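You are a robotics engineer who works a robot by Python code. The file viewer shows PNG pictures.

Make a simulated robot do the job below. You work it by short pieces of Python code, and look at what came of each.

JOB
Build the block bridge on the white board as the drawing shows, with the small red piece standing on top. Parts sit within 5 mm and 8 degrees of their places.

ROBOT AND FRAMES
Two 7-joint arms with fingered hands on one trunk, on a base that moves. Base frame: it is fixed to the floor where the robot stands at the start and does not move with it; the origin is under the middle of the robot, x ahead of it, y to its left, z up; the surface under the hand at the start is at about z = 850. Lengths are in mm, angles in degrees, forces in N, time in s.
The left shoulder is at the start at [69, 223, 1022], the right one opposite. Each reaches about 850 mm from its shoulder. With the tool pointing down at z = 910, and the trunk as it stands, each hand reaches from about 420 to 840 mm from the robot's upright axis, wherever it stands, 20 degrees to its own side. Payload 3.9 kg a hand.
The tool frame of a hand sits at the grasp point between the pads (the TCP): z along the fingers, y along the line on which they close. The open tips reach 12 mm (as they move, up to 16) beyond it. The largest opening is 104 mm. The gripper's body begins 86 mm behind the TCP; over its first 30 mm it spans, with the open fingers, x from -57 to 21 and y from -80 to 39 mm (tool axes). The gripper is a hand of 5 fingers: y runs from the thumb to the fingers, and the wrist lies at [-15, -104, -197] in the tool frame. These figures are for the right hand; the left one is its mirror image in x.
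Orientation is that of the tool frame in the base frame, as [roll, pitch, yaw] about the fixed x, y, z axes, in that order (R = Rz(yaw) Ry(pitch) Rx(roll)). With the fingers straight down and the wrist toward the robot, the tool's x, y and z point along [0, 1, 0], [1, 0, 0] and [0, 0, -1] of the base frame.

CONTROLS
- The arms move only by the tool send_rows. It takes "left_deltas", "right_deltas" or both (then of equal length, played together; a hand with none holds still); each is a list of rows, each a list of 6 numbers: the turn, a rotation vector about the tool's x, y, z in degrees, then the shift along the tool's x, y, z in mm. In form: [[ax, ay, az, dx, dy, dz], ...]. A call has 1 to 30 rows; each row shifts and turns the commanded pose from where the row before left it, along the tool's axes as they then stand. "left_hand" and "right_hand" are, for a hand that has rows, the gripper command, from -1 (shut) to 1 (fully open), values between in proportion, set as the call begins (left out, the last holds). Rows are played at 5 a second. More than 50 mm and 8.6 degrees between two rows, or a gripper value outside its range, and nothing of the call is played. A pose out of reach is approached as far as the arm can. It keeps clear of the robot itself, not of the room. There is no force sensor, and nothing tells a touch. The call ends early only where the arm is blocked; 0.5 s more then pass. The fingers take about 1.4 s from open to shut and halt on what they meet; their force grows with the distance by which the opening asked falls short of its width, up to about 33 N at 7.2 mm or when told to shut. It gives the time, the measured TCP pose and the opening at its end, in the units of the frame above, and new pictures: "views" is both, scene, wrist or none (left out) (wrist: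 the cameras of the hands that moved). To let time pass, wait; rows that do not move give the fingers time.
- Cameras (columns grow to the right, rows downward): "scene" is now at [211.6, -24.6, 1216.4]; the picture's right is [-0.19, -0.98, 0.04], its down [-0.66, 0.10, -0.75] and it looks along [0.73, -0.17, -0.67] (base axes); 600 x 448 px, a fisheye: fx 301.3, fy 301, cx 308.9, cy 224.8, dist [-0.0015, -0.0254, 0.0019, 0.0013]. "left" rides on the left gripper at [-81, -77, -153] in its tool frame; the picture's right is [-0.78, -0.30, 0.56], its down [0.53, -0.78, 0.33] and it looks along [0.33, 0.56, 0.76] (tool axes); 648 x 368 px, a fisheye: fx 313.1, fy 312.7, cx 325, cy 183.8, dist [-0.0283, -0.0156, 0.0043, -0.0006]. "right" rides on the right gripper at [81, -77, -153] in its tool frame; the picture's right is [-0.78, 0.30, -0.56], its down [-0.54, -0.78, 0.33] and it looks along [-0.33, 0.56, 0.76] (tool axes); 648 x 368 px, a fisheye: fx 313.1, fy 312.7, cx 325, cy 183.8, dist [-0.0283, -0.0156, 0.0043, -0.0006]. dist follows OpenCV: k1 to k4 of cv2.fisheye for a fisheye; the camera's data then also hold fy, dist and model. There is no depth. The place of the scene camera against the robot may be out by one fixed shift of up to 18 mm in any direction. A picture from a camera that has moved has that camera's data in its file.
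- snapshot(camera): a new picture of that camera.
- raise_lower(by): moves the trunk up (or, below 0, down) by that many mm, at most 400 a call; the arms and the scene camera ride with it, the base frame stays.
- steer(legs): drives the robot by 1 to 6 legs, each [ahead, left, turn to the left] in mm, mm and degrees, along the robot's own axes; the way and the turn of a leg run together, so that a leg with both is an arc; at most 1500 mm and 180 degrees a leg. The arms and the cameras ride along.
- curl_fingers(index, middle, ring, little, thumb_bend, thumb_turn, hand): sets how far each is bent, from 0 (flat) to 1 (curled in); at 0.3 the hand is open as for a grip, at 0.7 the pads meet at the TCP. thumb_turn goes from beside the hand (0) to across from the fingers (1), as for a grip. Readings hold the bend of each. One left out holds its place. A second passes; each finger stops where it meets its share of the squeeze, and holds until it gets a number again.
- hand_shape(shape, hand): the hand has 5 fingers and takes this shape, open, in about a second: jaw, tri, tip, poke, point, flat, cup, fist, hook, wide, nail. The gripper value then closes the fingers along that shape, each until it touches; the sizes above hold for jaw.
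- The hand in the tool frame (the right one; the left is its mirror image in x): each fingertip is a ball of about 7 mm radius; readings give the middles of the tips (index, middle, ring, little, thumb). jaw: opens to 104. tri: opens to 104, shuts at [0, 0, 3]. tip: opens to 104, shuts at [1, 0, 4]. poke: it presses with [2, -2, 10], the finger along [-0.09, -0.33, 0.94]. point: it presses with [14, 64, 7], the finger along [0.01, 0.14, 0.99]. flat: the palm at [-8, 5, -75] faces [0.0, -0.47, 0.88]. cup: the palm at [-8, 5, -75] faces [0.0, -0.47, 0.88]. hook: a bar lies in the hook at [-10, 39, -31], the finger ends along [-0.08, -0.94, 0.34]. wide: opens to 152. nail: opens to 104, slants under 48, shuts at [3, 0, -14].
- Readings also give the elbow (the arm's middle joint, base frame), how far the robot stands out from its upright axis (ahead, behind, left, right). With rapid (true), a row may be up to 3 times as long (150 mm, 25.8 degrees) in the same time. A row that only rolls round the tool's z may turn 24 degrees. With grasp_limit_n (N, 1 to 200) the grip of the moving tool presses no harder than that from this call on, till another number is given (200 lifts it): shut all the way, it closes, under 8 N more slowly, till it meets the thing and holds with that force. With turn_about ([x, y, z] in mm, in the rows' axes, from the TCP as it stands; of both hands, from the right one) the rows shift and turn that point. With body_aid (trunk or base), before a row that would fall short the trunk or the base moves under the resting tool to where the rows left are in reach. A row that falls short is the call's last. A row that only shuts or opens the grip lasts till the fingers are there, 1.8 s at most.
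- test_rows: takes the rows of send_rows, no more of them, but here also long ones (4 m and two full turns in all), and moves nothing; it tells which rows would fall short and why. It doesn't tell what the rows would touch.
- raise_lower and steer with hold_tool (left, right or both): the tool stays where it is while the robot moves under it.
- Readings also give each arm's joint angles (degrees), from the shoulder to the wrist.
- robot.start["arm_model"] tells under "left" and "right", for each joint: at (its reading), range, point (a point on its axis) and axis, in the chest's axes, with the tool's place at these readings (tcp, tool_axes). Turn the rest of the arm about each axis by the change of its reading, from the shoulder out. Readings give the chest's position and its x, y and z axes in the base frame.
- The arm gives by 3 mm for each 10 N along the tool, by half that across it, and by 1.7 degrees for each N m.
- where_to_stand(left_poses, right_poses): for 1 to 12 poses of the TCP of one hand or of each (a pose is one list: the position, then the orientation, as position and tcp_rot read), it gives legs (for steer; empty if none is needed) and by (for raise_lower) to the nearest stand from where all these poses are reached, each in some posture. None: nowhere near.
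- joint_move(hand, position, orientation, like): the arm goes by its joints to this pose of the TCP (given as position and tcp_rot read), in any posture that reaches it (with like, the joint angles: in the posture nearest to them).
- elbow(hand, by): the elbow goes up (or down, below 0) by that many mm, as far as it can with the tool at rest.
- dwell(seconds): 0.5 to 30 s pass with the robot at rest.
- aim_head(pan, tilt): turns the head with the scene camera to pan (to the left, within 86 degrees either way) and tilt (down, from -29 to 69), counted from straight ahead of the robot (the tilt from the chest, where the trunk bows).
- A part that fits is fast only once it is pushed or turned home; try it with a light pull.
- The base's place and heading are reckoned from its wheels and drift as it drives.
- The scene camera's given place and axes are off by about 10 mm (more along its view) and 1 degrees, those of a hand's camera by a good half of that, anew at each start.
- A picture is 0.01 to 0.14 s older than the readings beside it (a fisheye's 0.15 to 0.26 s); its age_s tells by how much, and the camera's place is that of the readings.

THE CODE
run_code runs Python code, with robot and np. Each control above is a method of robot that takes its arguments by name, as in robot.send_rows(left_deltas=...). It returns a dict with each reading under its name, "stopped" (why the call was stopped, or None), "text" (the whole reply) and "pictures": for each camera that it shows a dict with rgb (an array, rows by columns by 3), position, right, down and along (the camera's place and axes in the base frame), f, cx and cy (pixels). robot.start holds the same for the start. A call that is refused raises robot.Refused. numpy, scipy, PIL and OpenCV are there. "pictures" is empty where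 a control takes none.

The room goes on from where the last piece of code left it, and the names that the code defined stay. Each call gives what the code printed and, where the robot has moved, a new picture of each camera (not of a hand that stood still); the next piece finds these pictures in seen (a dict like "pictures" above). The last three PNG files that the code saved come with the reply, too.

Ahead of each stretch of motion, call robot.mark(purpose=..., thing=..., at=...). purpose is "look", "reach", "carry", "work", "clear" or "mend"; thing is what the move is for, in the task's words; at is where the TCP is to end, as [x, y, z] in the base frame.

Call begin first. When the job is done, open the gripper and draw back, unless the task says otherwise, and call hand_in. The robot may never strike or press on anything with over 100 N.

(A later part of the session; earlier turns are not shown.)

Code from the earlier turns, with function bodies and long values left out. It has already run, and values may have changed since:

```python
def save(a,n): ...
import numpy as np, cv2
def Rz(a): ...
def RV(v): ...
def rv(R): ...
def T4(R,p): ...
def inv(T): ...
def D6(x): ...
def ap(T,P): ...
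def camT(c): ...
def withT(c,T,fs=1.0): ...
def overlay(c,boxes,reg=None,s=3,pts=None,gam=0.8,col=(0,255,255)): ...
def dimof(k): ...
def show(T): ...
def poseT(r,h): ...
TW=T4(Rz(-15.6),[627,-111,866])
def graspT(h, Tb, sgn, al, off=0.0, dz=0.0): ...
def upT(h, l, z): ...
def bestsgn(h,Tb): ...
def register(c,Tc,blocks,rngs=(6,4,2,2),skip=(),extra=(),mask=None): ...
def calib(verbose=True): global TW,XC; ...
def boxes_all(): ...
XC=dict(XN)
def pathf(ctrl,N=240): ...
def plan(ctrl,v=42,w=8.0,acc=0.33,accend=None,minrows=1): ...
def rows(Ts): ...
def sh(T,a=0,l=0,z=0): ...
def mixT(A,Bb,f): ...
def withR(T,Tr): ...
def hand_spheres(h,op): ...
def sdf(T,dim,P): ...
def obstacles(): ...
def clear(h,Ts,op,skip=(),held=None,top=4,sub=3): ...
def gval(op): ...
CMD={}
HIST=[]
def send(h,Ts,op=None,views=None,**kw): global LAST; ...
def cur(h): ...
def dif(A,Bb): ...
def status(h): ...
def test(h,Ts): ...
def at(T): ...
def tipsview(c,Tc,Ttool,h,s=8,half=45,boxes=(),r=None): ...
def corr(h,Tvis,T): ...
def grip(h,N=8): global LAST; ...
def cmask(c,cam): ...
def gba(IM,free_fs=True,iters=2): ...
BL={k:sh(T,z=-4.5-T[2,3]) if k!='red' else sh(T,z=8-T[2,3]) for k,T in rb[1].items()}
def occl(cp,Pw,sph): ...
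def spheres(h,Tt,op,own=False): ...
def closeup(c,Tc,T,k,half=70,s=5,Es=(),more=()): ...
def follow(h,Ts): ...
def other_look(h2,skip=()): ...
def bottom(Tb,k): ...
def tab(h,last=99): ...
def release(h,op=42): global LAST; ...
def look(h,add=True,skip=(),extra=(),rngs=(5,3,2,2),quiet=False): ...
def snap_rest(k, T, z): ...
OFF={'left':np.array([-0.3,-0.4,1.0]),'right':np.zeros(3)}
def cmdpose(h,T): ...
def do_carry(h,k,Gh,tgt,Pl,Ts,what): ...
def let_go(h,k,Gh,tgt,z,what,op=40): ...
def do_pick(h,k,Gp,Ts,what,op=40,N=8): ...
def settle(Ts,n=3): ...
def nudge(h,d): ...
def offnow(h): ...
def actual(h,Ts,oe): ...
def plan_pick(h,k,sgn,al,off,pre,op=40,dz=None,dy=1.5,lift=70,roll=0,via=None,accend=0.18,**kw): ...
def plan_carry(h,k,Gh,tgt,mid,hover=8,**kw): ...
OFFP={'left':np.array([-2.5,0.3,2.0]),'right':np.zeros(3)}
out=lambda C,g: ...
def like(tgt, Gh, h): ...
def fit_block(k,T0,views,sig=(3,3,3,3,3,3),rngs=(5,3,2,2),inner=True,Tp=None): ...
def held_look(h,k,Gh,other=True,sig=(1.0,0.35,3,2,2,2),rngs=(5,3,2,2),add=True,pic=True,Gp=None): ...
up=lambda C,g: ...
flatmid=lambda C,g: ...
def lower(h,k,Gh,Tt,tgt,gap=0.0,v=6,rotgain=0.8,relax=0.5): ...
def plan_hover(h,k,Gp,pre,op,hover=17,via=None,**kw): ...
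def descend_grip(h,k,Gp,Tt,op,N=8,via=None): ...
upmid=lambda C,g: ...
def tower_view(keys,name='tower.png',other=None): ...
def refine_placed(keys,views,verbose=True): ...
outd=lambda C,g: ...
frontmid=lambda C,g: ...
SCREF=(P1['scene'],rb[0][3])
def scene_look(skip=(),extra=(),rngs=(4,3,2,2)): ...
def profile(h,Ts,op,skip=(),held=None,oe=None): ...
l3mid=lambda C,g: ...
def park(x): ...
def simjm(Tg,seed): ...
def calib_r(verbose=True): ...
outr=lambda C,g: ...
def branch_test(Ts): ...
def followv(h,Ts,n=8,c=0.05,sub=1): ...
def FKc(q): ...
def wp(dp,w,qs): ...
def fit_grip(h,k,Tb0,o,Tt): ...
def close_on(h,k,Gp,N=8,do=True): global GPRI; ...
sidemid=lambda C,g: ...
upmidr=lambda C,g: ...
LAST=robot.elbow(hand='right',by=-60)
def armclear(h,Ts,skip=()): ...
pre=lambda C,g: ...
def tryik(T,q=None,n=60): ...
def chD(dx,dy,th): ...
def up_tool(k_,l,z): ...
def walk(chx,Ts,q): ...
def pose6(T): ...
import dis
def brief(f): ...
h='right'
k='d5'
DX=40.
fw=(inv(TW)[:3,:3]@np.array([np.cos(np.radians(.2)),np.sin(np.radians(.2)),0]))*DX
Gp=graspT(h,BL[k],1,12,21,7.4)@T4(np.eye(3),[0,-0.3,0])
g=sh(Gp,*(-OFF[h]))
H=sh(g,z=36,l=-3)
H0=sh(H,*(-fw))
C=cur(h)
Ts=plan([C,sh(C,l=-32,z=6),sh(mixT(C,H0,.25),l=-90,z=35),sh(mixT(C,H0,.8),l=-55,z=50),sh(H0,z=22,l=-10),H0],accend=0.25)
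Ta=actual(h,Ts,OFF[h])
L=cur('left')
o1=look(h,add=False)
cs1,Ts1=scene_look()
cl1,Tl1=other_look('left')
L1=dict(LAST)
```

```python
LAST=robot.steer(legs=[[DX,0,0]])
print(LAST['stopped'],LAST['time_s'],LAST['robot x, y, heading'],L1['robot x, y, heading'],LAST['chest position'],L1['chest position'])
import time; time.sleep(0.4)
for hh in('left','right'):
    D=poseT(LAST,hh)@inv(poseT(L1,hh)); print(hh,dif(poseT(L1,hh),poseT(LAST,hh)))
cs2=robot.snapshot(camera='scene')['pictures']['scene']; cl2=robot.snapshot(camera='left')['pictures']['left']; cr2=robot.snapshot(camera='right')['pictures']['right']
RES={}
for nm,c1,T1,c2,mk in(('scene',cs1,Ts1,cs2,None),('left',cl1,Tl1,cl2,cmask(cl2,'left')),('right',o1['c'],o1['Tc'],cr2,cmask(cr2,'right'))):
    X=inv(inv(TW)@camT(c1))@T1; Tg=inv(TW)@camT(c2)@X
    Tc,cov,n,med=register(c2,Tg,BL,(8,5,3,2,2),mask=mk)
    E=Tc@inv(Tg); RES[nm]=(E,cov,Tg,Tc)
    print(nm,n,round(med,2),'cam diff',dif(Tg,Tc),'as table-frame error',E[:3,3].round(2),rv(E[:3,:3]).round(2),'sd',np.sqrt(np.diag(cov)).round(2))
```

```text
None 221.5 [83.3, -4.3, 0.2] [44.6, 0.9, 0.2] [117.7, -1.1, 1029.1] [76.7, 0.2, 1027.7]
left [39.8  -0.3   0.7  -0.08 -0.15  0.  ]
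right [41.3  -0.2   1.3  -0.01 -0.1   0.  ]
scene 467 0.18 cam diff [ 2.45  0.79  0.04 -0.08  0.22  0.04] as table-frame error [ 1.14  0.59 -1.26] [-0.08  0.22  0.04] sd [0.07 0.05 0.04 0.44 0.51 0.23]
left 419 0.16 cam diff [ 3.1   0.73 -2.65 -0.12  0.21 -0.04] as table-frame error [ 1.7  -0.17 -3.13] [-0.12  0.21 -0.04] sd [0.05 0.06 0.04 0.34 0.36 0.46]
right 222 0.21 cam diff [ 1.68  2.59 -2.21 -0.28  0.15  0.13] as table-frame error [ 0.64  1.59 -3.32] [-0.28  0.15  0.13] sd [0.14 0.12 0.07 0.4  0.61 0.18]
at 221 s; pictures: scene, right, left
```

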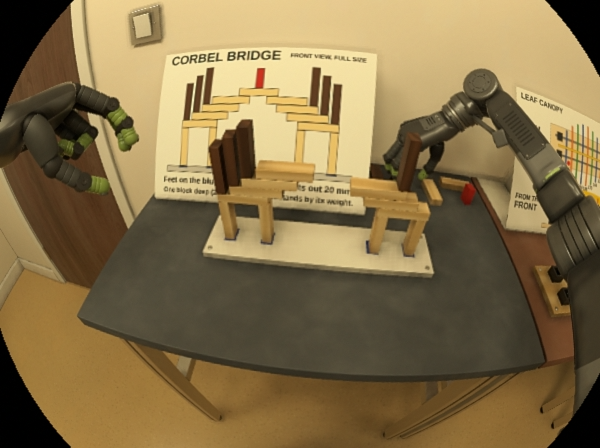

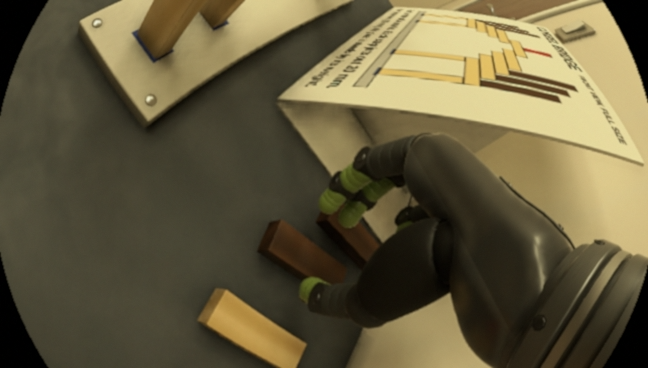

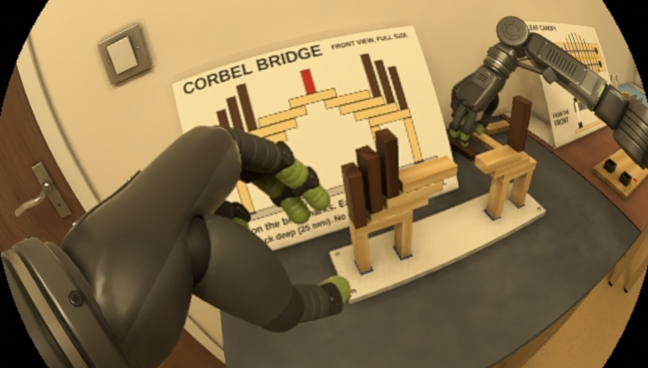

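```python
r=robot.snapshot(camera='scene'); print(list(r.keys())); print(r['text'][:1500])
cs2=r['pictures']['scene']; cl2=robot.snapshot(camera='left')['pictures']['left']; cr2=robot.snapshot(camera='right')['pictures']['right']
for nm,c1,T1,c2,mk in(('scene',cs1,Ts1,cs2,None),('left',cl1,Tl1,cl2,cmask(cl2,'left')),('right',o1['c'],o1['Tc'],cr2,cmask(cr2,'right'))):
    X=inv(inv(TW)@camT(c1))@T1; Tg=inv(TW)@camT(c2)@X
    Tc,cov,n,med=register(c2,Tg,BL,(8,5,3,2,2),mask=mk)
    E=Tc@inv(Tg); RES[nm]=(E,cov,Tg,Tc)
    print(nm,n,round(med,2),'cam diff',dif(Tg,Tc),'as table-frame error',E[:3,3].round(2),rv(E[:3,:3]).round(2),'read move',dif(inv(TW)@camT(c1),inv(TW)@camT(c2)),'seen move',dif(T1,Tc))
```

```text
['stopped', 'text', 'taken', 'pictures']
taken
scene 471 0.18 cam diff [ 2.49  0.77  0.09 -0.08  0.23  0.05] as table-frame error [ 1.14  0.58 -1.25] [-0.08  0.23  0.05] read move [39.88 11.12  0.1   0.01 -0.02 -0.01] seen move [42.38 11.89  0.19 -0.07  0.21  0.04]
left 422 0.17 cam diff [ 3.1   0.75 -2.68 -0.12  0.2  -0.04] as table-frame error [ 1.72 -0.19 -3.14] [-0.12  0.2  -0.04] read move [39.76 11.19  1.4   0.06 -0.01  0.03] seen move [42.86 11.94 -1.29 -0.06  0.2  -0.  ]
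right 218 0.18 cam diff [ 1.66  2.62 -2.27 -0.28  0.14  0.12] as table-frame error [ 0.69  1.63 -3.39] [-0.28  0.14  0.12] read move [40.21  9.55  1.2   0.17  0.01 -0.16] seen move [41.86 12.19 -1.07 -0.11  0.15 -0.04]
at 221 s; pictures: none, as the robot has not moved
```

```python
def about(rvec,p,t):
    R_=RV(np.array(rvec,float)); p=np.array(p,float); return T4(R_,p-R_@p+np.array(t,float))
M=about([-0.08,0.19,0.0],[0,-100,150],[41.9,12.1,-1.2])
for nm,T1 in(('scene',Ts1),('left',Tl1),('right',o1['Tc'])): print(nm,dif(M@T1,RES[nm][3]))
E=about([-0.1,0.19,0.03],[0,-100,100],[1.2,1.4,-1.7])
TW_old=TW.copy(); CMD_old={a:b.copy() for a,b in CMD.items()}; SCREF_old=list(SCREF)
ct={hh:M@cur(hh) for hh in CMD}
TW=TW_old@inv(E)
for hh in CMD: CMD[hh]=TW@ct[hh]
try: SCREF[:]=[cs2,RES['scene'][3]]
except TypeError: SCREF=(cs2,RES['scene'][3])
status('right'); status('left')
o=look('right',add=False); ol=look('left',add=False)
Tt=o['Tc']@inv(XC[h])
print('tool vs grasp',dif(Gp,Tt))
for kk in('d5','d6','r6'):
    T,info,Es=fit_block(kk,BL[kk],[(o['c'],o['Tc'],[spheres(h,Tt,42,True)])],(0.05,0.05,3,1.5,1.5,0.2),(4,3,2,2)); print(kk,info,dif(BL[kk],T))
cc=withT(o['c'],o['Tc']); save(overlay(cc,[(BL[kk],dimof(kk)) for kk in('d5','d6','r6')],(180,150,440,368),5,gam=0.7),'ov.png')
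```

```text
scene [-0.14 -0.47  0.27  0.01  0.02  0.04]
left [ 0.29 -0.44 -0.66  0.02  0.01 -0.  ]
right [-0.1   0.06 -0.02 -0.03 -0.04 -0.04]
t 221.5 read-cmd [ 0.1   2.34  0.79 -0.13  0.08 -0.07] open 42.3 q [99.1, 39.5, -62.2, 46.9, 104.7, -89.3, -80.4] elbow [-117. -350.  152.] chest [117.7, -1.1, 1029.1]
  tips [[9.1, 28.2, 3.8], [-8.8, 28.8, 4.1], [0.8, -29.2, 2.4]]
t 221.5 read-cmd [-2.83  1.11  0.18 -0.11 -0.38  0.1 ] open 43.2 q [106.0, 62.8, -57.5, 122.6, 89.9, -59.0, 56.8] elbow [-464.  510.  177.] chest [117.7, -1.1, 1029.1]
  tips [[-8.7, 27.8, 4.2], [8.7, 27.9, 3.6], [0.5, -29.5, 3.5]]
reg right n 220 med 0.22 sd [0.41 0.62 0.18] vis-kin [-1.41  1.17  0.42 -0.22 -0.07 -0.04] vis-cmd [ 0.77  2.19  1.15 -0.17  0.21 -0.21]
reg left n 418 med 0.17 sd [0.33 0.36 0.45] vis-kin [ 0.71 -2.3  -1.18 -0.03  0.02 -0.1 ] vis-cmd [-1.88 -0.13 -1.54 -0.05 -0.25 -0.05]
tool vs grasp [ 3.01 -0.95 34.73 -0.25  0.4  -0.21]
d5 {'n': [102], 'med': 0.17, 'sd': array([0.05, 0.05, 0.24, 0.23, 0.13, 0.19]), 'off': array([0.])} [ 0.27  0.08 -0.02 -0.    0.   -0.19]
d6 {'n': [68], 'med': 0.15, 'sd': array([0.05, 0.05, 0.4 , 0.35, 0.21, 0.2 ]), 'off': array([0.])} [ 0.31 -0.2   0.02  0.   -0.   -0.08]
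r6 {'n': [140], 'med': 0.16, 'sd': array([0.05, 0.05, 0.17, 0.14, 0.08, 0.18]), 'off': array([0.])} [-0.02 -0.04 -0.07  0.01  0.    0.01]
at 221 s; pictures: ov.png
```

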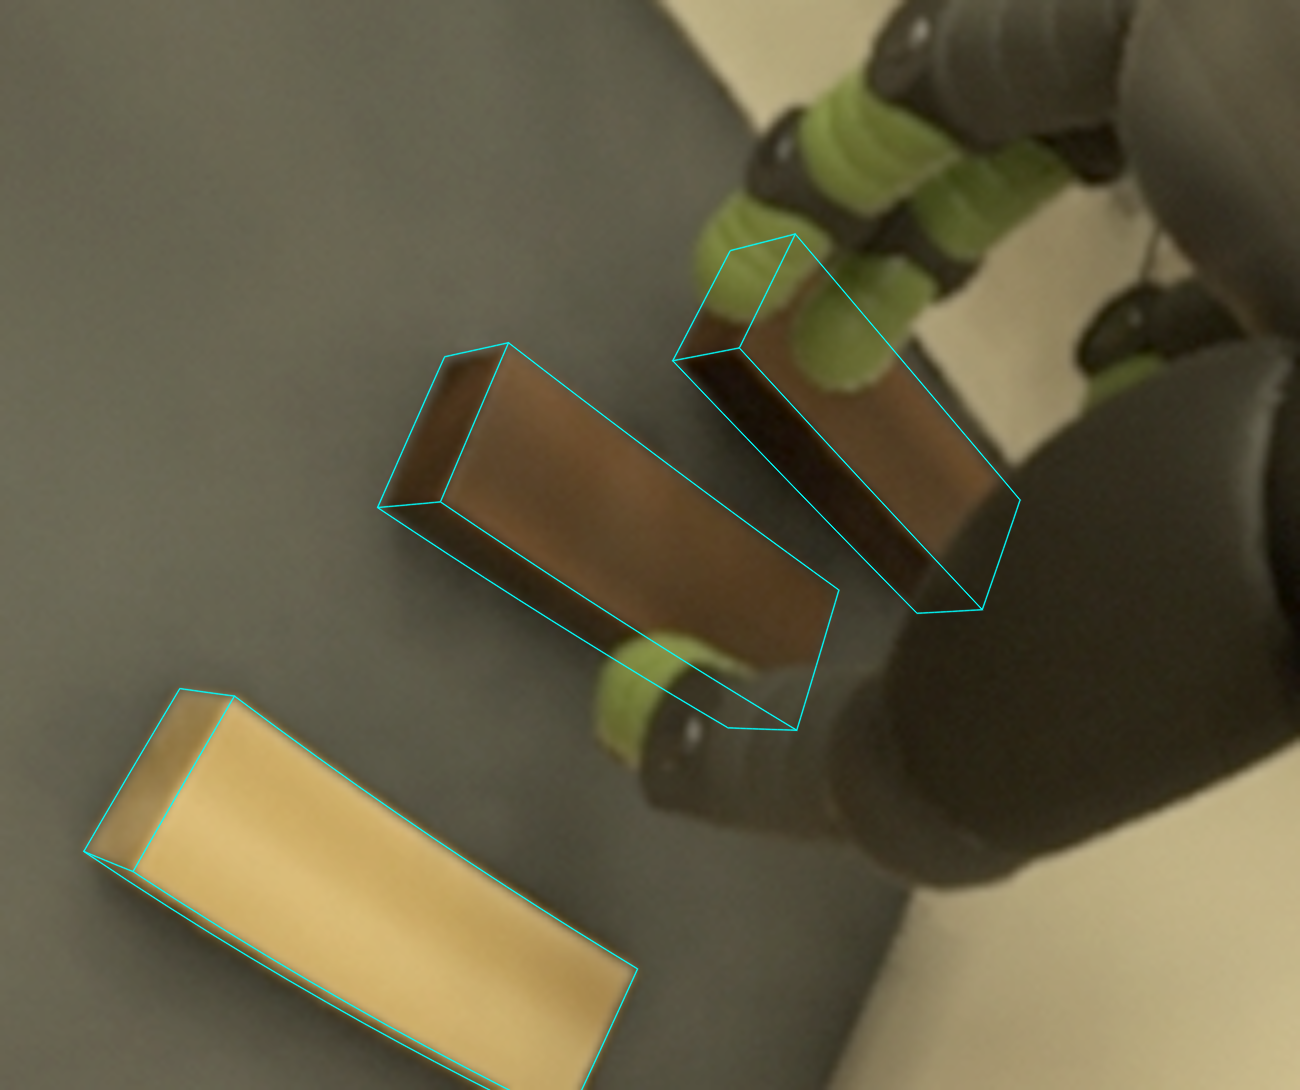

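```python
Gh=descend_grip(h,k,Gp,Tt,39)
```

```text
t 223.3 read-cmd [ 0.56  0.76  0.74 -0.44  0.27 -0.21] open 39.7 q [94.3, 41.3, -61.4, 51.1, 104.3, -85.7, -80.6] elbow [-124. -361.  133.] chest [117.8, -1.0, 1029.0]
  tips [[8.9, 25.9, 4.1], [-8.8, 27.2, 4.2], [-0.5, -26.9, 2.3]]
t 224.7 read-cmd [ 0.81  0.94 -0.36 -0.44  0.27 -0.21] open 19.7 q [94.4, 41.1, -61.4, 50.8, 104.2, -85.7, -80.7] elbow [-124. -361.  133.] chest [117.8, -1.0, 1029.0]
  tips [[7.9, 17.0, 4.2], [-8.2, 15.6, 3.9], [0.1, -20.4, 2.7]]
reg right n 99 med 0.14 sd [0.45 1.23 0.22] vis-kin [-3.82 -0.64  6.39 -1.27 -2.23 -1.4 ] vis-cmd [-0.86  0.9   3.99 -0.41  0.01 -0.59]
tool vs grasp [-1.63 -1.29  2.83 -0.24 -0.2  -0.38]
{'n': [70], 'med': 0.28, 'sd': array([0.38, 0.1 , 0.42, 0.26, 0.27, 0.29]), 'off': array([0.])} block moved [ 1.56 -3.11 -0.03 -0.02 -0.03  0.43] 
 in hand [-21.1  -1.9  15.  179.6  12.1  -0.8] tips on block [[30.4, -19.3, 4.4], [14.7, -17.7, 8.1], [23.6, 18.1, 7.7]]
at 225 s; pictures: scene, right, grip.png
```

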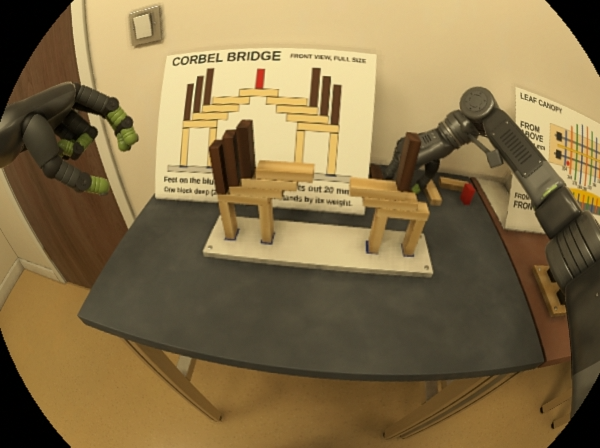

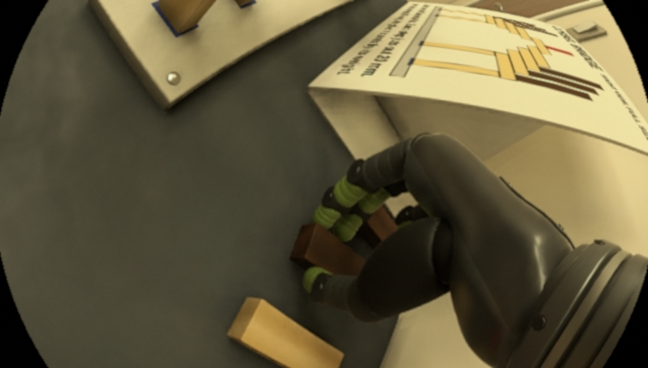

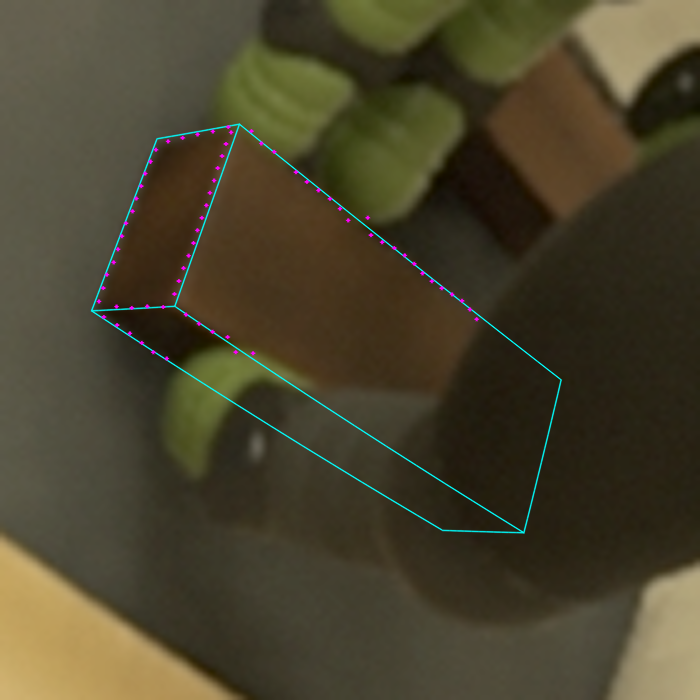

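```python
c=robot.snapshot(camera='right')['pictures']['right']
Tk=T4(RV(np.array([-0.35,0.3,-0.3]))@cur(h)[:3,:3],cur(h)[:3,3]+[1.2,0.7,0.6]); print('kin tool vs grasp',dif(Gp,Tk))
Tc,cov,n,med=register(c,Tk@XC[h],BL,(3,2,2),skip=[k],mask=cmask(c,h)); print(n,med,dif(Tk,Tc@inv(XC[h])),np.sqrt(np.diag(cov)).round(2))
d=inv(Tc)@(Tk@XC[h]); e=np.r_[rv(d[:3,:3]),d[:3,3]]; Ck=np.diag([.15**2]*3+[0.7**2]*3); Tf=Tc@D6(cov@np.linalg.solve(cov+Ck,e)); print('blend',dif(Tk,Tf@inv(XC[h])))
cc=withT(c,Tk@XC[h]); save(overlay(cc,[(BL[kk],dimof(kk)) for kk in('d6','r6','r2')],(120,0,440,368),3,gam=0.7),'ov.png')
Tb0=T4(BL[k][:3,:3],[189.0,-159.5,-4.5])
Tb,info,Es=fit_grip(h,k,Tb0,dict(c=c,Tc=Tk@XC[h]),Tk); G2=inv(Tk)@Tb
print(info,show(Tb),'in hand',show(G2),'tips on block',ap(inv(G2),np.array(LAST[h+'_fingertips'])[[0,1,4]]).round(1).tolist())
save(closeup(c,Tk@XC[h],Tb,k,70,5,Es),'grip.png')
```

```text
kin tool vs grasp [ 0.43 -1.49 -0.55 -0.18  0.09 -0.09]
71 0.08890199756181413 [-1.69 -0.8   3.94  1.02 -0.48 -0.48] [0.22 0.17 0.11 0.45 0.86 0.18]
blend [-1.69 -0.54  3.32  0.47 -0.13 -0.32]
{'n': [69], 'med': 0.41, 'sd': array([0.38, 0.1 , 0.48, 0.26, 0.29, 0.3 ]), 'off': array([0.])} [ 190.6 -163.7   -4.7    0.1    0.  -168.9] in hand [-19.6  -4.1  11.3 179.9  11.8  -0. ] tips on block [[28.3, -21.1, 1.3], [12.7, -19.7, 4.9], [21.0, 16.3, 4.4]]
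at 225 s; pictures: ov.png, grip.png
```

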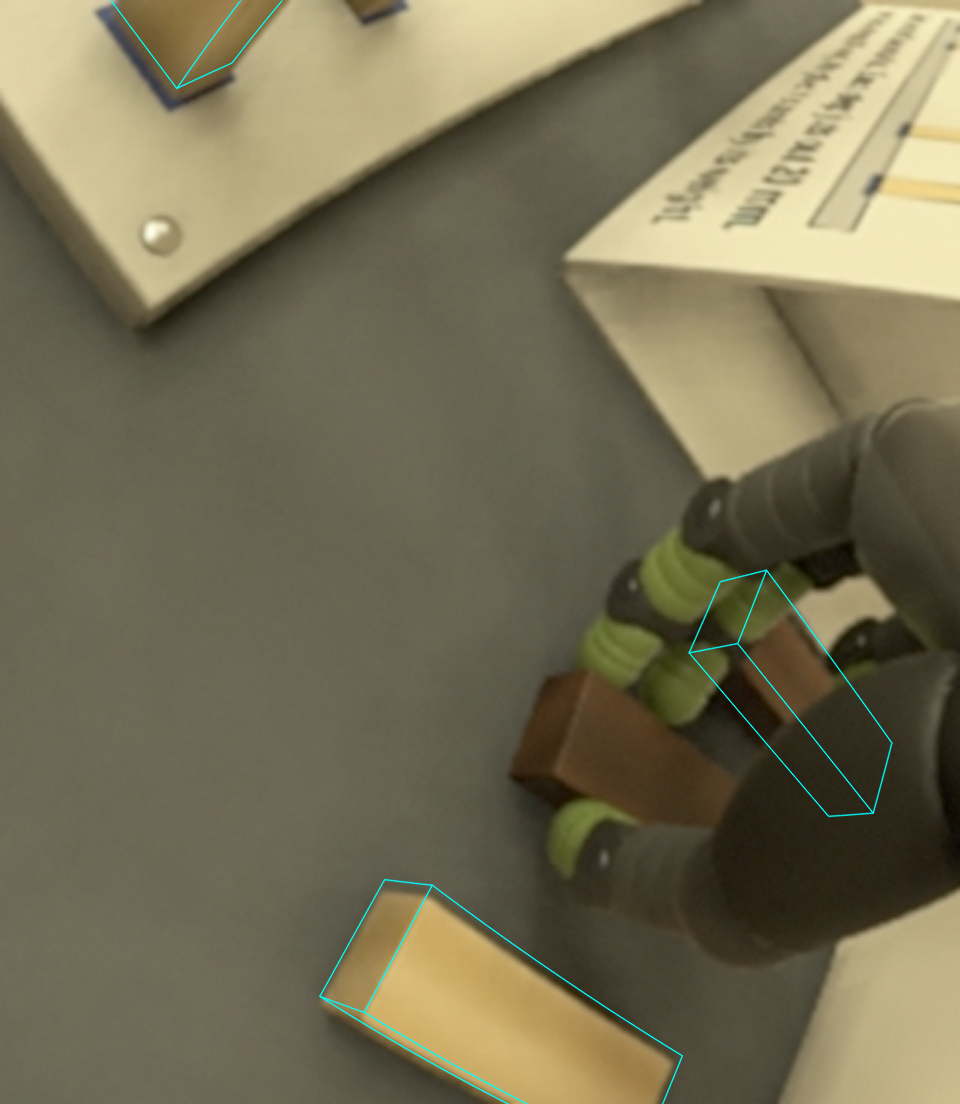

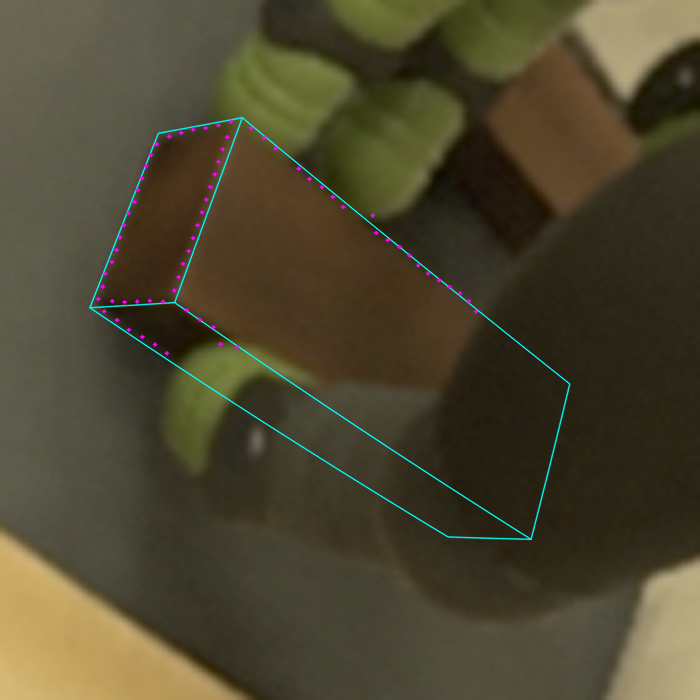

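```python
cs3=robot.snapshot(camera='scene')['pictures']['scene']; cl3=robot.snapshot(camera='left')['pictures']['left']
for nm,c2,c3,mk in(('scene',cs2,cs3,None),('left',cl2,cl3,cmask(cl3,'left'))):
    T2=RES[nm][3]; Tc3,cov,n,med=register(c3,T2,BL,(5,3,2,2),skip=[k],mask=mk)
    print(nm,n,round(med,2),'seen move',dif(T2,Tc3),'read move',dif(inv(TW)@camT(c2),inv(TW)@camT(c3)))
    RES[nm+'3']=Tc3
Tc,cov,n,med=register(c,Tk@XC[h]@T4(np.eye(3),[0,0,0]),BL,(8,5,3,2,2),skip=[k],mask=cmask(c,h)); print(n,med,dif(Tk,Tc@inv(XC[h])),np.sqrt(np.diag(cov)).round(2))
Tq=sh(Tk,-1.2,-0.3,3.2)
Tc,cov,n,med=register(c,Tq@XC[h],BL,(4,3,2,2),skip=[k],mask=cmask(c,h)); print(n,med,dif(Tk,Tc@inv(XC[h])),np.sqrt(np.diag(cov)).round(2))
cc=withT(c,Tc); save(overlay(cc,[(BL[kk],dimof(kk)) for kk in('d6','r6','r2')],(80,0,440,368),3,gam=0.7),'ov.png')
print(LAST['text'])
```

```text
scene 461 0.19 seen move [-1.99 -0.85  0.59  0.05 -0.1   0.02] read move [ 0.1   0.03 -0.1  -0.01  0.01 -0.  ]
left 402 0.17 seen move [-2.66 -0.61  0.93  0.06 -0.2  -0.  ] read move [-1.06 -0.3  -0.6  -0.05 -0.07  0.01]
101 0.17645360091635529 [-3.44 -0.29  5.68 -1.45 -2.27 -1.48] [0.31 0.16 0.14 0.43 1.14 0.21]
93 0.05376304487665945 [-2.09  0.92  3.    0.06 -0.51 -0.27] [0.16 0.13 0.06 0.36 0.57 0.15]
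time_s: 224.7
left_position: [555.4, 120.6, 1077.9]
left_tcp_rot: [158.2, 30.1, 62.8]
left_opening: 43.2
left_shape: tri
left_bend: [0.54, 0.54, 0.95, 0.96, 0.53, 1.0]
left_fingertips: [[-8.7, 27.8, 4.2], [8.7, 27.9, 3.6], [24.7, -7.3, -55.8], [36.6, -8.5, -62.1], [0.5, -29.5, 3.5]]
left_joint angles: [105.9, 62.7, -57.5, 122.5, 89.8, -58.9, 56.7]
left_elbow: [316.9, 506.1, 1040.6]
right_position: [745.0, -313.0, 865.9]
right_tcp_rot: [-179.8, 12.1, 175.6]
right_opening: 19.7
right_shape: tri
right_bend: [0.62, 0.63, 0.95, 0.96, 0.61, 1.0]
right_fingertips: [[7.9, 17.0, 4.2], [-8.2, 15.6, 3.9], [-24.5, -6.9, -55.8], [-35.6, -7.2, -62.2], [0.1, -20.4, 2.7]]
right_joint angles: [94.4, 41.1, -61.4, 50.8, 104.2, -85.7, -80.7]
right_elbow: [410.2, -424.5, 995.9]
right joints allow a turn about the tool's z of: [230.0, -30.0]
trunk travel left (down, up): [-150.0, 242.0]
robot x, y, heading: [83.2, -4.3, 0.2]
stands out: [707.0, 432.0, 582.0, 500.0]
chest position: [117.8, -1.0, 1029.0]
chest axes: [[0.9779, 0.0015, -0.2089], [-0.0015, 1.0, 0.0001], [0.2089, 0.0002, 0.9779]]
head pan, tilt: [-11.3, 30.0]
at 225 s; pictures: ov.png
```

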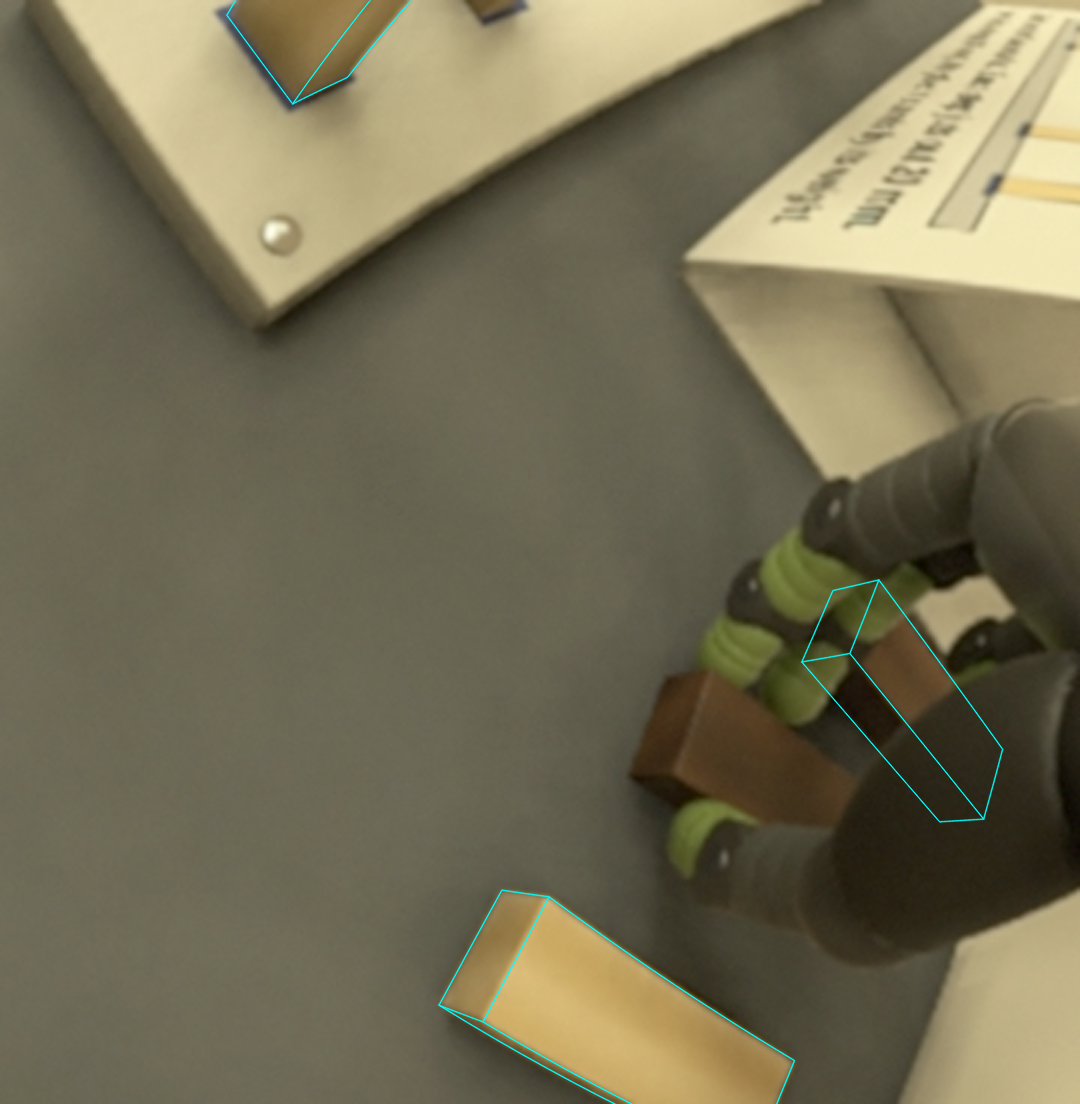

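```python
Tvis=Tc@inv(XC[h])
M2=T4(np.eye(3),[40.3,11.2,0.1]); ct={hh:M2@inv(M)@cur(hh) for hh in CMD}
TW=TW_old@inv(T4(np.eye(3),[0.5,0.1,0]))
for hh in CMD: CMD[hh]=TW@ct[hh]
try: SCREF[:]=[cs3,RES['scene3']]
except TypeError: SCREF=(cs3,RES['scene3'])
print('vis-cmd',dif(cur(h),Tvis)); o=look(h,add=False,skip=[k]); Tt=o['Tc']@inv(XC[h]); print(dif(Tvis,Tt))
Tb,info,Es=fit_grip(h,k,Tb0,o,Tt); G2=inv(Tt)@Tb
print(info,show(Tb),'in hand',show(G2),'tips on block',ap(inv(G2),np.array(LAST[h+'_fingertips'])[[0,1,4]]).round(1).tolist())
BL[k]=T4(Rz(show(Tb)[5]),[Tb[0,3],Tb[1,3],-4.5])
Gp=graspT(h,BL[k],1,12,21,7.4)@T4(np.eye(3),[0,0.8,0]); print('tool vs new grasp',dif(Gp,Tt))
```

```text
vis-cmd [ 0.22  2.31  1.99 -0.37 -0.02 -0.57]
reg right n 100 med 0.17 sd [0.44 1.18 0.22] vis-kin [-3.4   0.58  4.22 -1.39 -2.01 -1.36] vis-cmd [ 0.17  1.48  2.65 -0.44  0.08 -0.65]
[-0.05 -0.84  0.66 -0.07  0.1  -0.08]
{'n': [67], 'med': 0.24, 'sd': array([0.38, 0.1 , 0.39, 0.27, 0.25, 0.29]), 'off': array([0.])} [ 190.5 -160.8   -4.5    0.     0.  -168.2] in hand [-21.2  -1.6  15.4 179.5  12.2  -1.1] tips on block [[30.4, -19.2, 4.7], [14.8, -17.5, 8.4], [23.8, 18.4, 8.0]]
tool vs new grasp [-3.14  0.63  3.11 -0.2  -0.32 -1.08]
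at 225 s; pictures: none, as the robot has not moved
```

```python
robot.mark(purpose="mend",thing="dark block for the middle right counterweight (grip lower)",at=at(Gp))
C=cur(h); g=corr(h,Tt,sh(Gp,z=0.2))
send(h,[C,C,mixT(C,g,.5),g],op=32); status(h)
grip(h,8); status(h)
c=robot.snapshot(camera='right')['pictures']['right']
Tc,cov,n,med=register(c,Gp@XC[h],BL,(3,2,2),skip=[k],mask=cmask(c,h)); print(n,med,'vs grasp',dif(Gp,Tc@inv(XC[h])))
Gh=close_on(h,k,Gp,do=False)
```

```text
t 227.0 read-cmd [ 1.77  1.89  0.67 -0.14  0.05 -0.11] open 31.4 q [94.5, 40.0, -61.1, 48.0, 104.6, -86.8, -83.4] elbow [-118. -355.  134.] chest [117.6, -0.9, 1029.1]
  tips [[7.7, 23.7, 3.6], [-8.5, 24.0, 4.0], [-0.5, -23.3, 3.0]]
t 228.4 read-cmd [ 1.66  1.55  0.57 -0.06  0.17 -0.39] open 19.5 q [94.5, 40.0, -61.1, 47.8, 104.7, -86.9, -83.4] elbow [-118. -355.  134.] chest [117.5, -0.8, 1029.0]
  tips [[8.0, 16.0, 4.2], [-8.6, 15.9, 4.3], [0.2, -18.8, 2.9]]
98 0.054124749480586 vs grasp [-0.78  0.38  0.17  0.57 -0.09  0.26]
t 228.4 read-cmd [ 1.66  1.55  0.57 -0.06  0.17 -0.39] open 19.5 q [94.5, 40.0, -61.1, 47.8, 104.7, -86.9, -83.4] elbow [-118. -355.  134.] chest [117.5, -0.8, 1029.0]
  tips [[8.0, 16.0, 4.2], [-8.6, 15.9, 4.3], [0.2, -18.8, 2.9]]
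reg right n 95 med 0.22 sd [0.49 1.29 0.26] vis-kin [-4.44 -1.11  6.04 -2.   -2.58 -1.85] vis-cmd [-0.7   0.63  3.61 -0.12  0.09 -0.54]
tool vs grasp [-0.87 -0.85  1.15  0.32  0.    0.11]
{'n': [69], 'med': 0.25, 'sd': array([0.38, 0.1 , 0.57, 0.24, 0.34, 0.29]), 'off': array([0.])} block moved [ 0.26 -0.24 -0.1  -0.09 -0.05 -1.97] 
 in hand [ -19.9   -0.5   13.1 -179.1   12.     2.1] tips on block [[29.8, -15.4, 3.0], [13.5, -15.9, 6.4], [21.1, 19.1, 5.6]]
at 228 s; pictures: scene, grip.png
```

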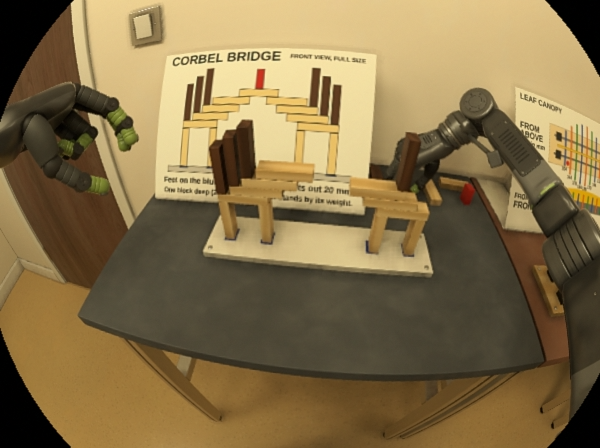

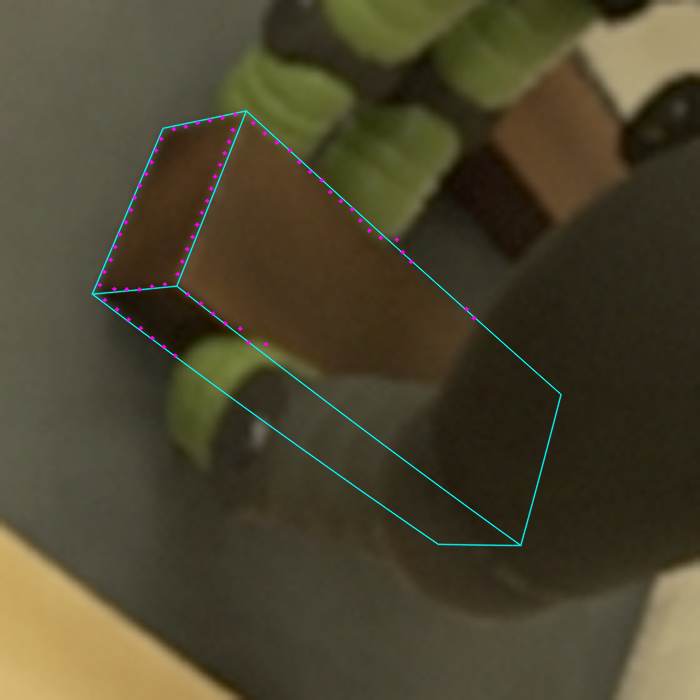

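```python
Tt=Tc@inv(XC[h])
Tb,info,Es=fit_grip(h,k,BL[k],dict(c=c,Tc=Tc),Tt); Gh=inv(Tt)@Tb; GPRI=Gh.copy(); BL[k]=Tb
print(info,show(Tb),'in hand',show(Gh),'tips on block',ap(inv(Gh),np.array(LAST[h+'_fingertips'])[[0,1,4]]).round(1).tolist())
print('d4',show(BL['d4']),'r1',show(BL['r1']),'r3',show(BL['r3']))
tgt=upT(h,-122.5,104.2); th=sh(tgt,l=-3.5)
OFFP['right']=np.array([-0.2,1.8,0.6])
mid=lambda C,g:[sh(C,z=55,l=-4),sh(mixT(C,g,.2),z=100,l=-22),sh(mixT(C,g,.7),z=75,l=-45),sh(g,z=36,l=-26),sh(g,z=18,l=-6)]
Pl,Ts=plan_carry(h,k,Gh,th,mid,hover=8)
profile(h,Ts,25,skip=[k],held=(Gh,dimof(k))); armclear(h,Ts); print(followv(h,Ts))
```

```text
{'n': [68], 'med': 0.21, 'sd': array([0.37, 0.1 , 0.5 , 0.24, 0.32, 0.29]), 'off': array([0.])} [ 190.4 -160.5   -4.7    0.2    0.1 -170.4] in hand [ -19.6   -1.1   12.2 -178.7   12.1    2.5] tips on block [[29.3, -15.9, 2.2], [13.1, -16.4, 5.6], [20.5, 18.6, 4.7]]
solution.py:74: UserWarning: Gimbal lock detected. Setting third angle to zero since it is not possible to uniquely determine all angles.
d4 [  -0.  -104.2  156.7   90.6  -90.     0. ] r1 [ -1.2 -92.2  96.6  -0.   -0.   89.6] r3 [ -0.8 -72.2 111.5  -0.    0.   90.6]
rows 21 place [   0.1 -133.8  163.4  168.6  -77.6  100.5] 
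 clear [(6.6, 'd4', 'held', 1.0), (8.1, 'r1', 'held', 1.0), (8.6, 'r3', 'held', 1.0), (11.7, 'd4', 'idx', 1.0), (22.7, 'r5', 'held', 1.0), (24.9, 'table', 'held', 0.0), (27.9, 'd6', 'held', 0.0)] 
 at place [(15.6, 'd4', 'idx', 0.0), (38.5, 'r3', 'mid', 1.0), (42.8, 'r5', 'lit', 1.0)] 
 every row is in reach (array([ 52.,  90., -33., 124., 101., -14.,  73.]), np.float64(0.0), array([-318., -547.,  163.]), array([-108., -330.,  193.]))
['-2table', '5table', '25table', '51d6', '60panel', '62sign2', '64sign2', '69sign2', '76sign2', '84sign2', '83d4', '76d4', '70d4', '63d4', '57d4', '51d4', '46d4', '39d4', '32d4', '20d4', '10d4', '7d4']
 forearm [(55, 'sign2', 5), (66, 'wall', 0), (71, 'jig', 0)] joint margin 20
[[105, -87, -84], [106, -89, -82], [108, -92, -78], [111, -93, -70], [114, -93, -63], [117, -91, -55], [119, -89, -47], [122, -86, -38], [124, -82, -30], [126, -78, -22], [127, -73, -15], [129, -67, -7], [131, -60, 0], [132, -53, 8], [133, -45, 15], [135, -37, 23], [134, -28, 32], [129, -21, 44], [115, -16, 60], [104, -14, 71], [101, -14, 73]]
at 228 s; pictures: scene
```

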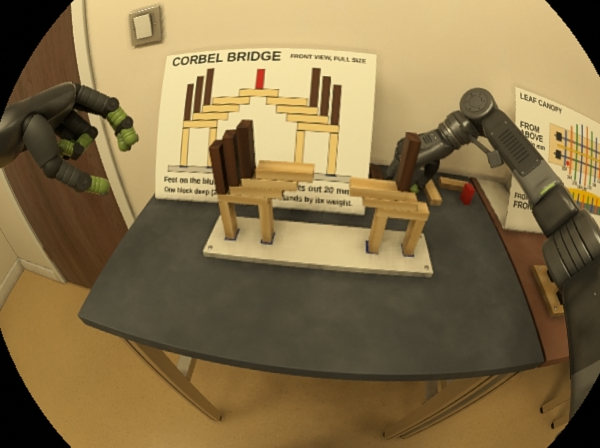

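```python
for hh,Cm,r in HIST[-42:]:
    if hh=='right':
        P=ap(inv(TW),np.array(r['right_position'])); print(r['time_s'],P.round(),np.round(r['right_joint angles']).astype(int).tolist(),ap(inv(TW),np.array(r['right_elbow'])).round(),r['right_opening'],r['chest position'][2])
print({kk:(show(v[0]).round(),v[1]) for kk,v in obstacles().items() if kk in('jig','sign2','wall','table','panel')})
```

```text
133.0 [-151. -322.   25.] [82, 105, -61, 120, 128, -69, -69] [-438. -571.  192.] 38.6 1027.7
134.5 [-152. -324.    4.] [80, 106, -64, 121, 127, -65, -72] [-442. -572.  195.] 38.6 1027.7
140.9 [  2. -89.  71.] [75, 75, -71, 116, 56, -7, 108] [-291. -525.  120.] 18.4 1029.3
142.6 [  3. -93.  58.] [69, 75, -66, 116, 51, -7, 111] [-296. -526.  109.] 18.0 1029.3
149.6 [-109. -277.    4.] [142, 93, -121, 118, -64, 69, 121] [-371. -562.  147.] 42.0 1026.7
156.1 [   1. -150.   64.] [109, 83, -112, 113, 24, 7, 143] [-320. -541.  161.] 21.2 1032.0
157.8 [   3. -151.   56.] [98, 83, -101, 113, 34, 6, 132] [-324. -542.  156.] 21.3 1032.0
164.4 [  98. -193.    4.] [128, 38, -123, 86, 75, -84, 104] [-175. -365.  267.] 41.8 1026.6
168.8 [   4. -111.  101.] [139, 46, -112, 107, 80, -78, 77] [-216. -406.  298.] 20.5 1029.4
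170.4 [   2. -114.   90.] [138, 46, -112, 108, 79, -78, 78] [-213. -408.  294.] 20.5 1029.4
176.2 [ -35. -222.    1.] [117, 68, -103, 91, 129, -75, -66] [-251. -499.  192.] 38.1 1028.1
182.1 [  2. -84. 109.] [141, 40, -114, 104, 82, -78, 81] [-210. -379.  319.] 20.6 1028.6
183.6 [  2. -85. 103.] [140, 40, -114, 105, 82, -78, 81] [-209. -381.  314.] 20.6 1028.6
189.9 [ -34. -326.    1.] [122, 77, -107, 86, 130, -82, -74] [-295. -526.  185.] 41.6 1030.0
196.5 [  6. -81. 124.] [142, 40, -114, 103, 84, -77, 77] [-214. -382.  325.] 19.3 1030.5
198.1 [  1. -79. 116.] [142, 39, -114, 103, 84, -78, 79] [-213. -378.  324.] 19.5 1030.5
204.0 [  40. -298.    3.] [119, 74, -105, 86, 120, -62, -63] [-281. -517.  188.] 40.9 1033.6
211.7 [   4. -111.  179.] [85, 78, -62, 116, 91, -21, 84] [-298. -528.  148.] 17.9 1032.1
213.4 [   3. -111.  171.] [84, 78, -62, 116, 92, -20, 84] [-301. -531.  143.] 18.0 1032.1
219.9 [ 130. -175.   38.] [99, 39, -62, 47, 105, -89, -80] [-156. -364.  154.] 42.3 1027.7
223.3 [ 168. -165.    5.] [94, 41, -61, 51, 104, -86, -81] [-125. -362.  134.] 39.7 1029.0
227.0 [ 171. -164.    1.] [94, 40, -61, 48, 105, -87, -83] [-118. -355.  134.] 31.4 1029.1
{'panel': (array([170., 135., 120.,   0.,  30.,   0.]), (3, 423, 304)), 'table': (array([  40., -300.,  -32.,    0.,    0.,    0.]), (490, 1320, 40)), 'wall': (array([337.,   0., 300.,   0.,   0.,   0.]), (100, 2000, 1500)), 'sign2': (array([ 183., -595.,  145.,    0.,   30.,    0.]), (4, 430, 365)), 'jig': (array([ -45., -600.,    5.,    0.,    0.,    0.]), (110, 370, 40))}
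at 228 s; pictures: none, as the robot has not moved
```

```python
C=cur(h); g=sh(th@inv(Gh),*(-OFFP[h])); hv=sh(g,z=8)
def mixP(C,g,fp,fr): 
    return T4(mixT(C,g,fr)[:3,:3],mixT(C,g,fp)[:3,3])
cands={}
for nm,m_ in dict(
 base=mid(C,g),
 rot_early=[sh(C,z=55,l=-4),sh(mixP(C,g,.15,.35),z=100,l=-22),sh(mixP(C,g,.6,.9),z=75,l=-45),sh(g,z=36,l=-26),sh(g,z=18,l=-6)],
 rot_late=[sh(C,z=55,l=-4),sh(mixP(C,g,.3,.05),z=80,l=-35),sh(mixP(C,g,.85,.55),z=55,l=-70),sh(g,z=30,l=-34),sh(g,z=16,l=-6)],
 low=[sh(C,z=50,l=-4),sh(mixP(C,g,.2,.2),z=60,l=-30),sh(mixP(C,g,.7,.75),z=35,l=-65),sh(g,z=22,l=-36),sh(g,z=14,l=-7)],
 low_early=[sh(C,z=50,l=-4),sh(mixP(C,g,.15,.35),z=70,l=-30),sh(mixP(C,g,.6,.92),z=45,l=-55),sh(g,z=22,l=-36),sh(g,z=14,l=-7)],
 ).items():
    T_=plan([C]+m_+[hv],accend=0.22); cands[nm]=T_
    print(nm,len(T_)-1,follow(h,T_)[::2],followv(h,T_)[-6:]); profile(h,T_,25,skip=[k],held=(Gh,dimof(k))); armclear(h,T_)
```

```text
base 21 (array([ 52.,  90., -33., 124., 101., -14.,  73.]), array([-318., -547.,  163.])) [[135, -36, 24], [134, -27, 33], [128, -20, 44], [115, -16, 61], [104, -14, 71], [101, -14, 73]]
['-2table', '5table', '25table', '52d6', '60panel', '62sign2', '64sign2', '69sign2', '76sign2', '84sign2', '83d4', '76d4', '69d4', '63d4', '57d4', '51d4', '46d4', '39d4', '31d4', '19d4', '10d4', '7d4']
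 forearm [(55, 'sign2', 5), (66, 'wall', 0), (71, 'jig', 0)] joint margin 20
rot_early 21 (array([ 46.,  90., -27., 124., 101., -14.,  73.]), array([-318., -547.,  163.])) [[133, -38, 22], [133, -28, 32], [129, -20, 45], [115, -15, 62], [104, -14, 71], [101, -14, 73]]
['-2table', '5table', '25table', '47r6', '48sign2', '41sign2', '37sign2', '37sign2', '40sign2', '45sign2', '52sign2', '60sign2', '70sign2', '82sign2', '80d4', '72r5', '55r5', '41r5', '33r1', '19d4', '10d4', '7d4']
 forearm [(30, 'sign2', 7), (58, 'jig', 11), (61, 'table', 13)] joint margin 20
rot_late 22 (array([ 18.,  96.,  -3., 124., 114.,  -8.,  63.]), array([-321., -546.,  195.])) [[142, -33, 18], [142, -25, 26], [136, -19, 36], [126, -13, 51], [116, -9, 61], [115, -8, 62]]
['-2table', '5table', '25table', '51r6', '69panel', '88panel', '86r5', '84r5', '82d4', '77d4', '73d4', '70d4', '66d4', '63d4', '60d4', '57d4', '53r5', '47r5', '41r1', '31r1', '20r1', '10d4', '7d4']
 forearm [(57, 'sign2', 0), (66, 'wall', 0), (71, 'jig', 0)] joint margin 20
low 21 (array([ 16., 100.,  -4., 124., 141.,  -4.,  38.]), array([-323., -543.,  217.])) [[142, -35, 14], [151, -24, 15], [150, -17, 23], [146, -9, 32], [143, -5, 36], [141, -4, 38]]
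['-2table', '5table', '24table', '45r6', '50r6', '46sign2', '45sign2', '48sign2', '53sign2', '59sign2', '67sign2', '72r5', '71r5', '68r5', '62r5', '52r5', '39r5', '30r5', '28r5', '16r1', '11d4', '7d4']
 forearm [(38, 'sign2', 6), (62, 'jig', 10), (64, 'table', 12)] joint margin 13
low_early 21 (array([ 16., 100.,  -4., 124., 142.,  -4.,  38.]), array([-323., -543.,  217.])) [[136, -36, 17], [142, -25, 23], [150, -15, 25], [146, -9, 32], [144, -5, 36], [142, -4, 38]]
['-2table', '5table', '24table', '40table', '40sign2', '31sign2', '25sign2', '24sign2', '27sign2', '30sign2', '36sign2', '44sign2', '53sign2', '65sign2', '75r5', '67r5', '53r5', '31r5', '27r5', '16r1', '11d4', '7d4']
 forearm [(17, 'sign2', 7), (45, 'jig', 11), (50, 'table', 13)] joint margin 14
at 228 s; pictures: none, as the robot has not moved
```

```python
for nm,m_ in dict(
 hi1=[sh(C,z=55,l=-4),sh(mixT(C,g,.2),z=105,l=-18),sh(mixT(C,g,.75),z=100,l=-30),sh(g,z=55,l=-18),sh(g,z=24,l=-4)],
 hi2=[sh(C,z=55,l=-4),sh(mixP(C,g,.18,.25),z=115,l=-15),sh(mixP(C,g,.7,.85),z=115,l=-25),sh(g,z=68,l=-14),sh(g,z=28,l=-3)],
 hi3=[sh(C,z=55,l=-4),sh(mixP(C,g,.18,.25),z=110,l=-15),sh(mixP(C,g,.65,.9),z=110,l=-20),sh(g,z=55,l=-12,a=12),sh(g,z=24,l=-3)],
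 ).items():
    T_=plan([C]+m_+[hv],accend=0.22); cands[nm]=T_
    print(nm,len(T_)-1,follow(h,T_)[::2],followv(h,T_)[-6:]); profile(h,T_,25,skip=[k],held=(Gh,dimof(k))); armclear(h,T_)
```

```text
hi1 21 (array([ 67.,  90., -48., 124., 101., -14.,  74.]), array([-318., -546.,  162.])) [[129, -37, 33], [125, -29, 45], [117, -22, 58], [106, -17, 70], [102, -15, 73], [101, -14, 74]]
['-2table', '5table', '26table', '52panel', '59panel', '66sign2', '69sign2', '76sign2', '84sign2', '84d4', '76d4', '67d4', '60d4', '54d4', '50d4', '46d4', '40d4', '32d4', '23d4', '13d4', '8d4', '7d4']
 forearm [(57, 'sign2', 0), (66, 'wall', 0), (71, 'jig', 0)] joint margin 20
hi2 21 (array([ 70.,  90., -51., 124., 101., -14.,  74.]), array([-318., -546.,  162.])) [[125, -38, 37], [120, -30, 52], [110, -22, 68], [104, -17, 73], [102, -15, 74], [101, -14, 74]]
['-2table', '6table', '26table', '51panel', '57panel', '59sign2', '61sign2', '65sign2', '73sign2', '82sign2', '85d4', '76d4', '68d4', '61d4', '57d4', '51d4', '41d4', '31d4', '18d4', '10d4', '8d4', '7d4']
 forearm [(52, 'sign2', 5), (66, 'wall', 0), (71, 'jig', 0)] joint margin 20
hi3 21 (array([ 70.,  90., -51., 124., 101., -14.,  74.]), array([-318., -546.,  162.])) [[126, -38, 34], [121, -30, 48], [111, -23, 64], [105, -17, 72], [102, -15, 73], [101, -14, 74]]
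['-2table', '6table', '26table', '51panel', '56panel', '57sign2', '57sign2', '60sign2', '65sign2', '73sign2', '81sign2', '81d4', '73d4', '66d4', '58d4', '53d4', '45d4', '33d4', '19d4', '11d4', '8d4', '7d4']
 forearm [(50, 'sign2', 5), (66, 'wall', 0), (71, 'jig', 0)] joint margin 20
at 228 s; pictures: none, as the robot has not moved
```

```python
Ts=cands['hi1']; print(test(h,Ts))
Gh,Tt=do_carry(h,k,Gh,tgt,Pl,Ts,"dark block, upright on the right side's second layer")
```

```text
every row is in reach
t 233.3 read-cmd [ 1.79  0.74  0.8  -0.36  0.1  -0.05] open 18.2 q [76.7, 89.5, -57.4, 123.7, 98.8, -14.7, 75.5] elbow [-314. -546.  165.] chest [116.4, -1.7, 1028.7]
  tips [[9.2, 17.0, 3.7], [-8.7, 16.8, 5.3], [0.2, -18.8, 2.9]]
reg right n 315 med 0.21 sd [0.3  0.27 0.25] vis-kin [-3.45  1.66 -1.9  -0.22  0.06 -0.13] vis-cmd [ 1.32  3.55  0.06 -0.43  0.13 -0.07]
held {'n': [73, 46, 38], 'med': 0.15, 'sd': array([0.76, 0.27, 0.35, 0.4 , 0.43, 0.38]), 'off': array([0.3, 0.2, 0.1])} moved in hand [-0.42 -1.18  0.97  0.59 -0.92  0.22]
block vs target [ 1.06 -3.1   8.37  0.16 -0.79  0.15] (array([   1.58, -125.49,  112.57]), array([112.38, 112.42, 112.73, 112.77]))
at 233 s; pictures: scene, right, held.png
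```

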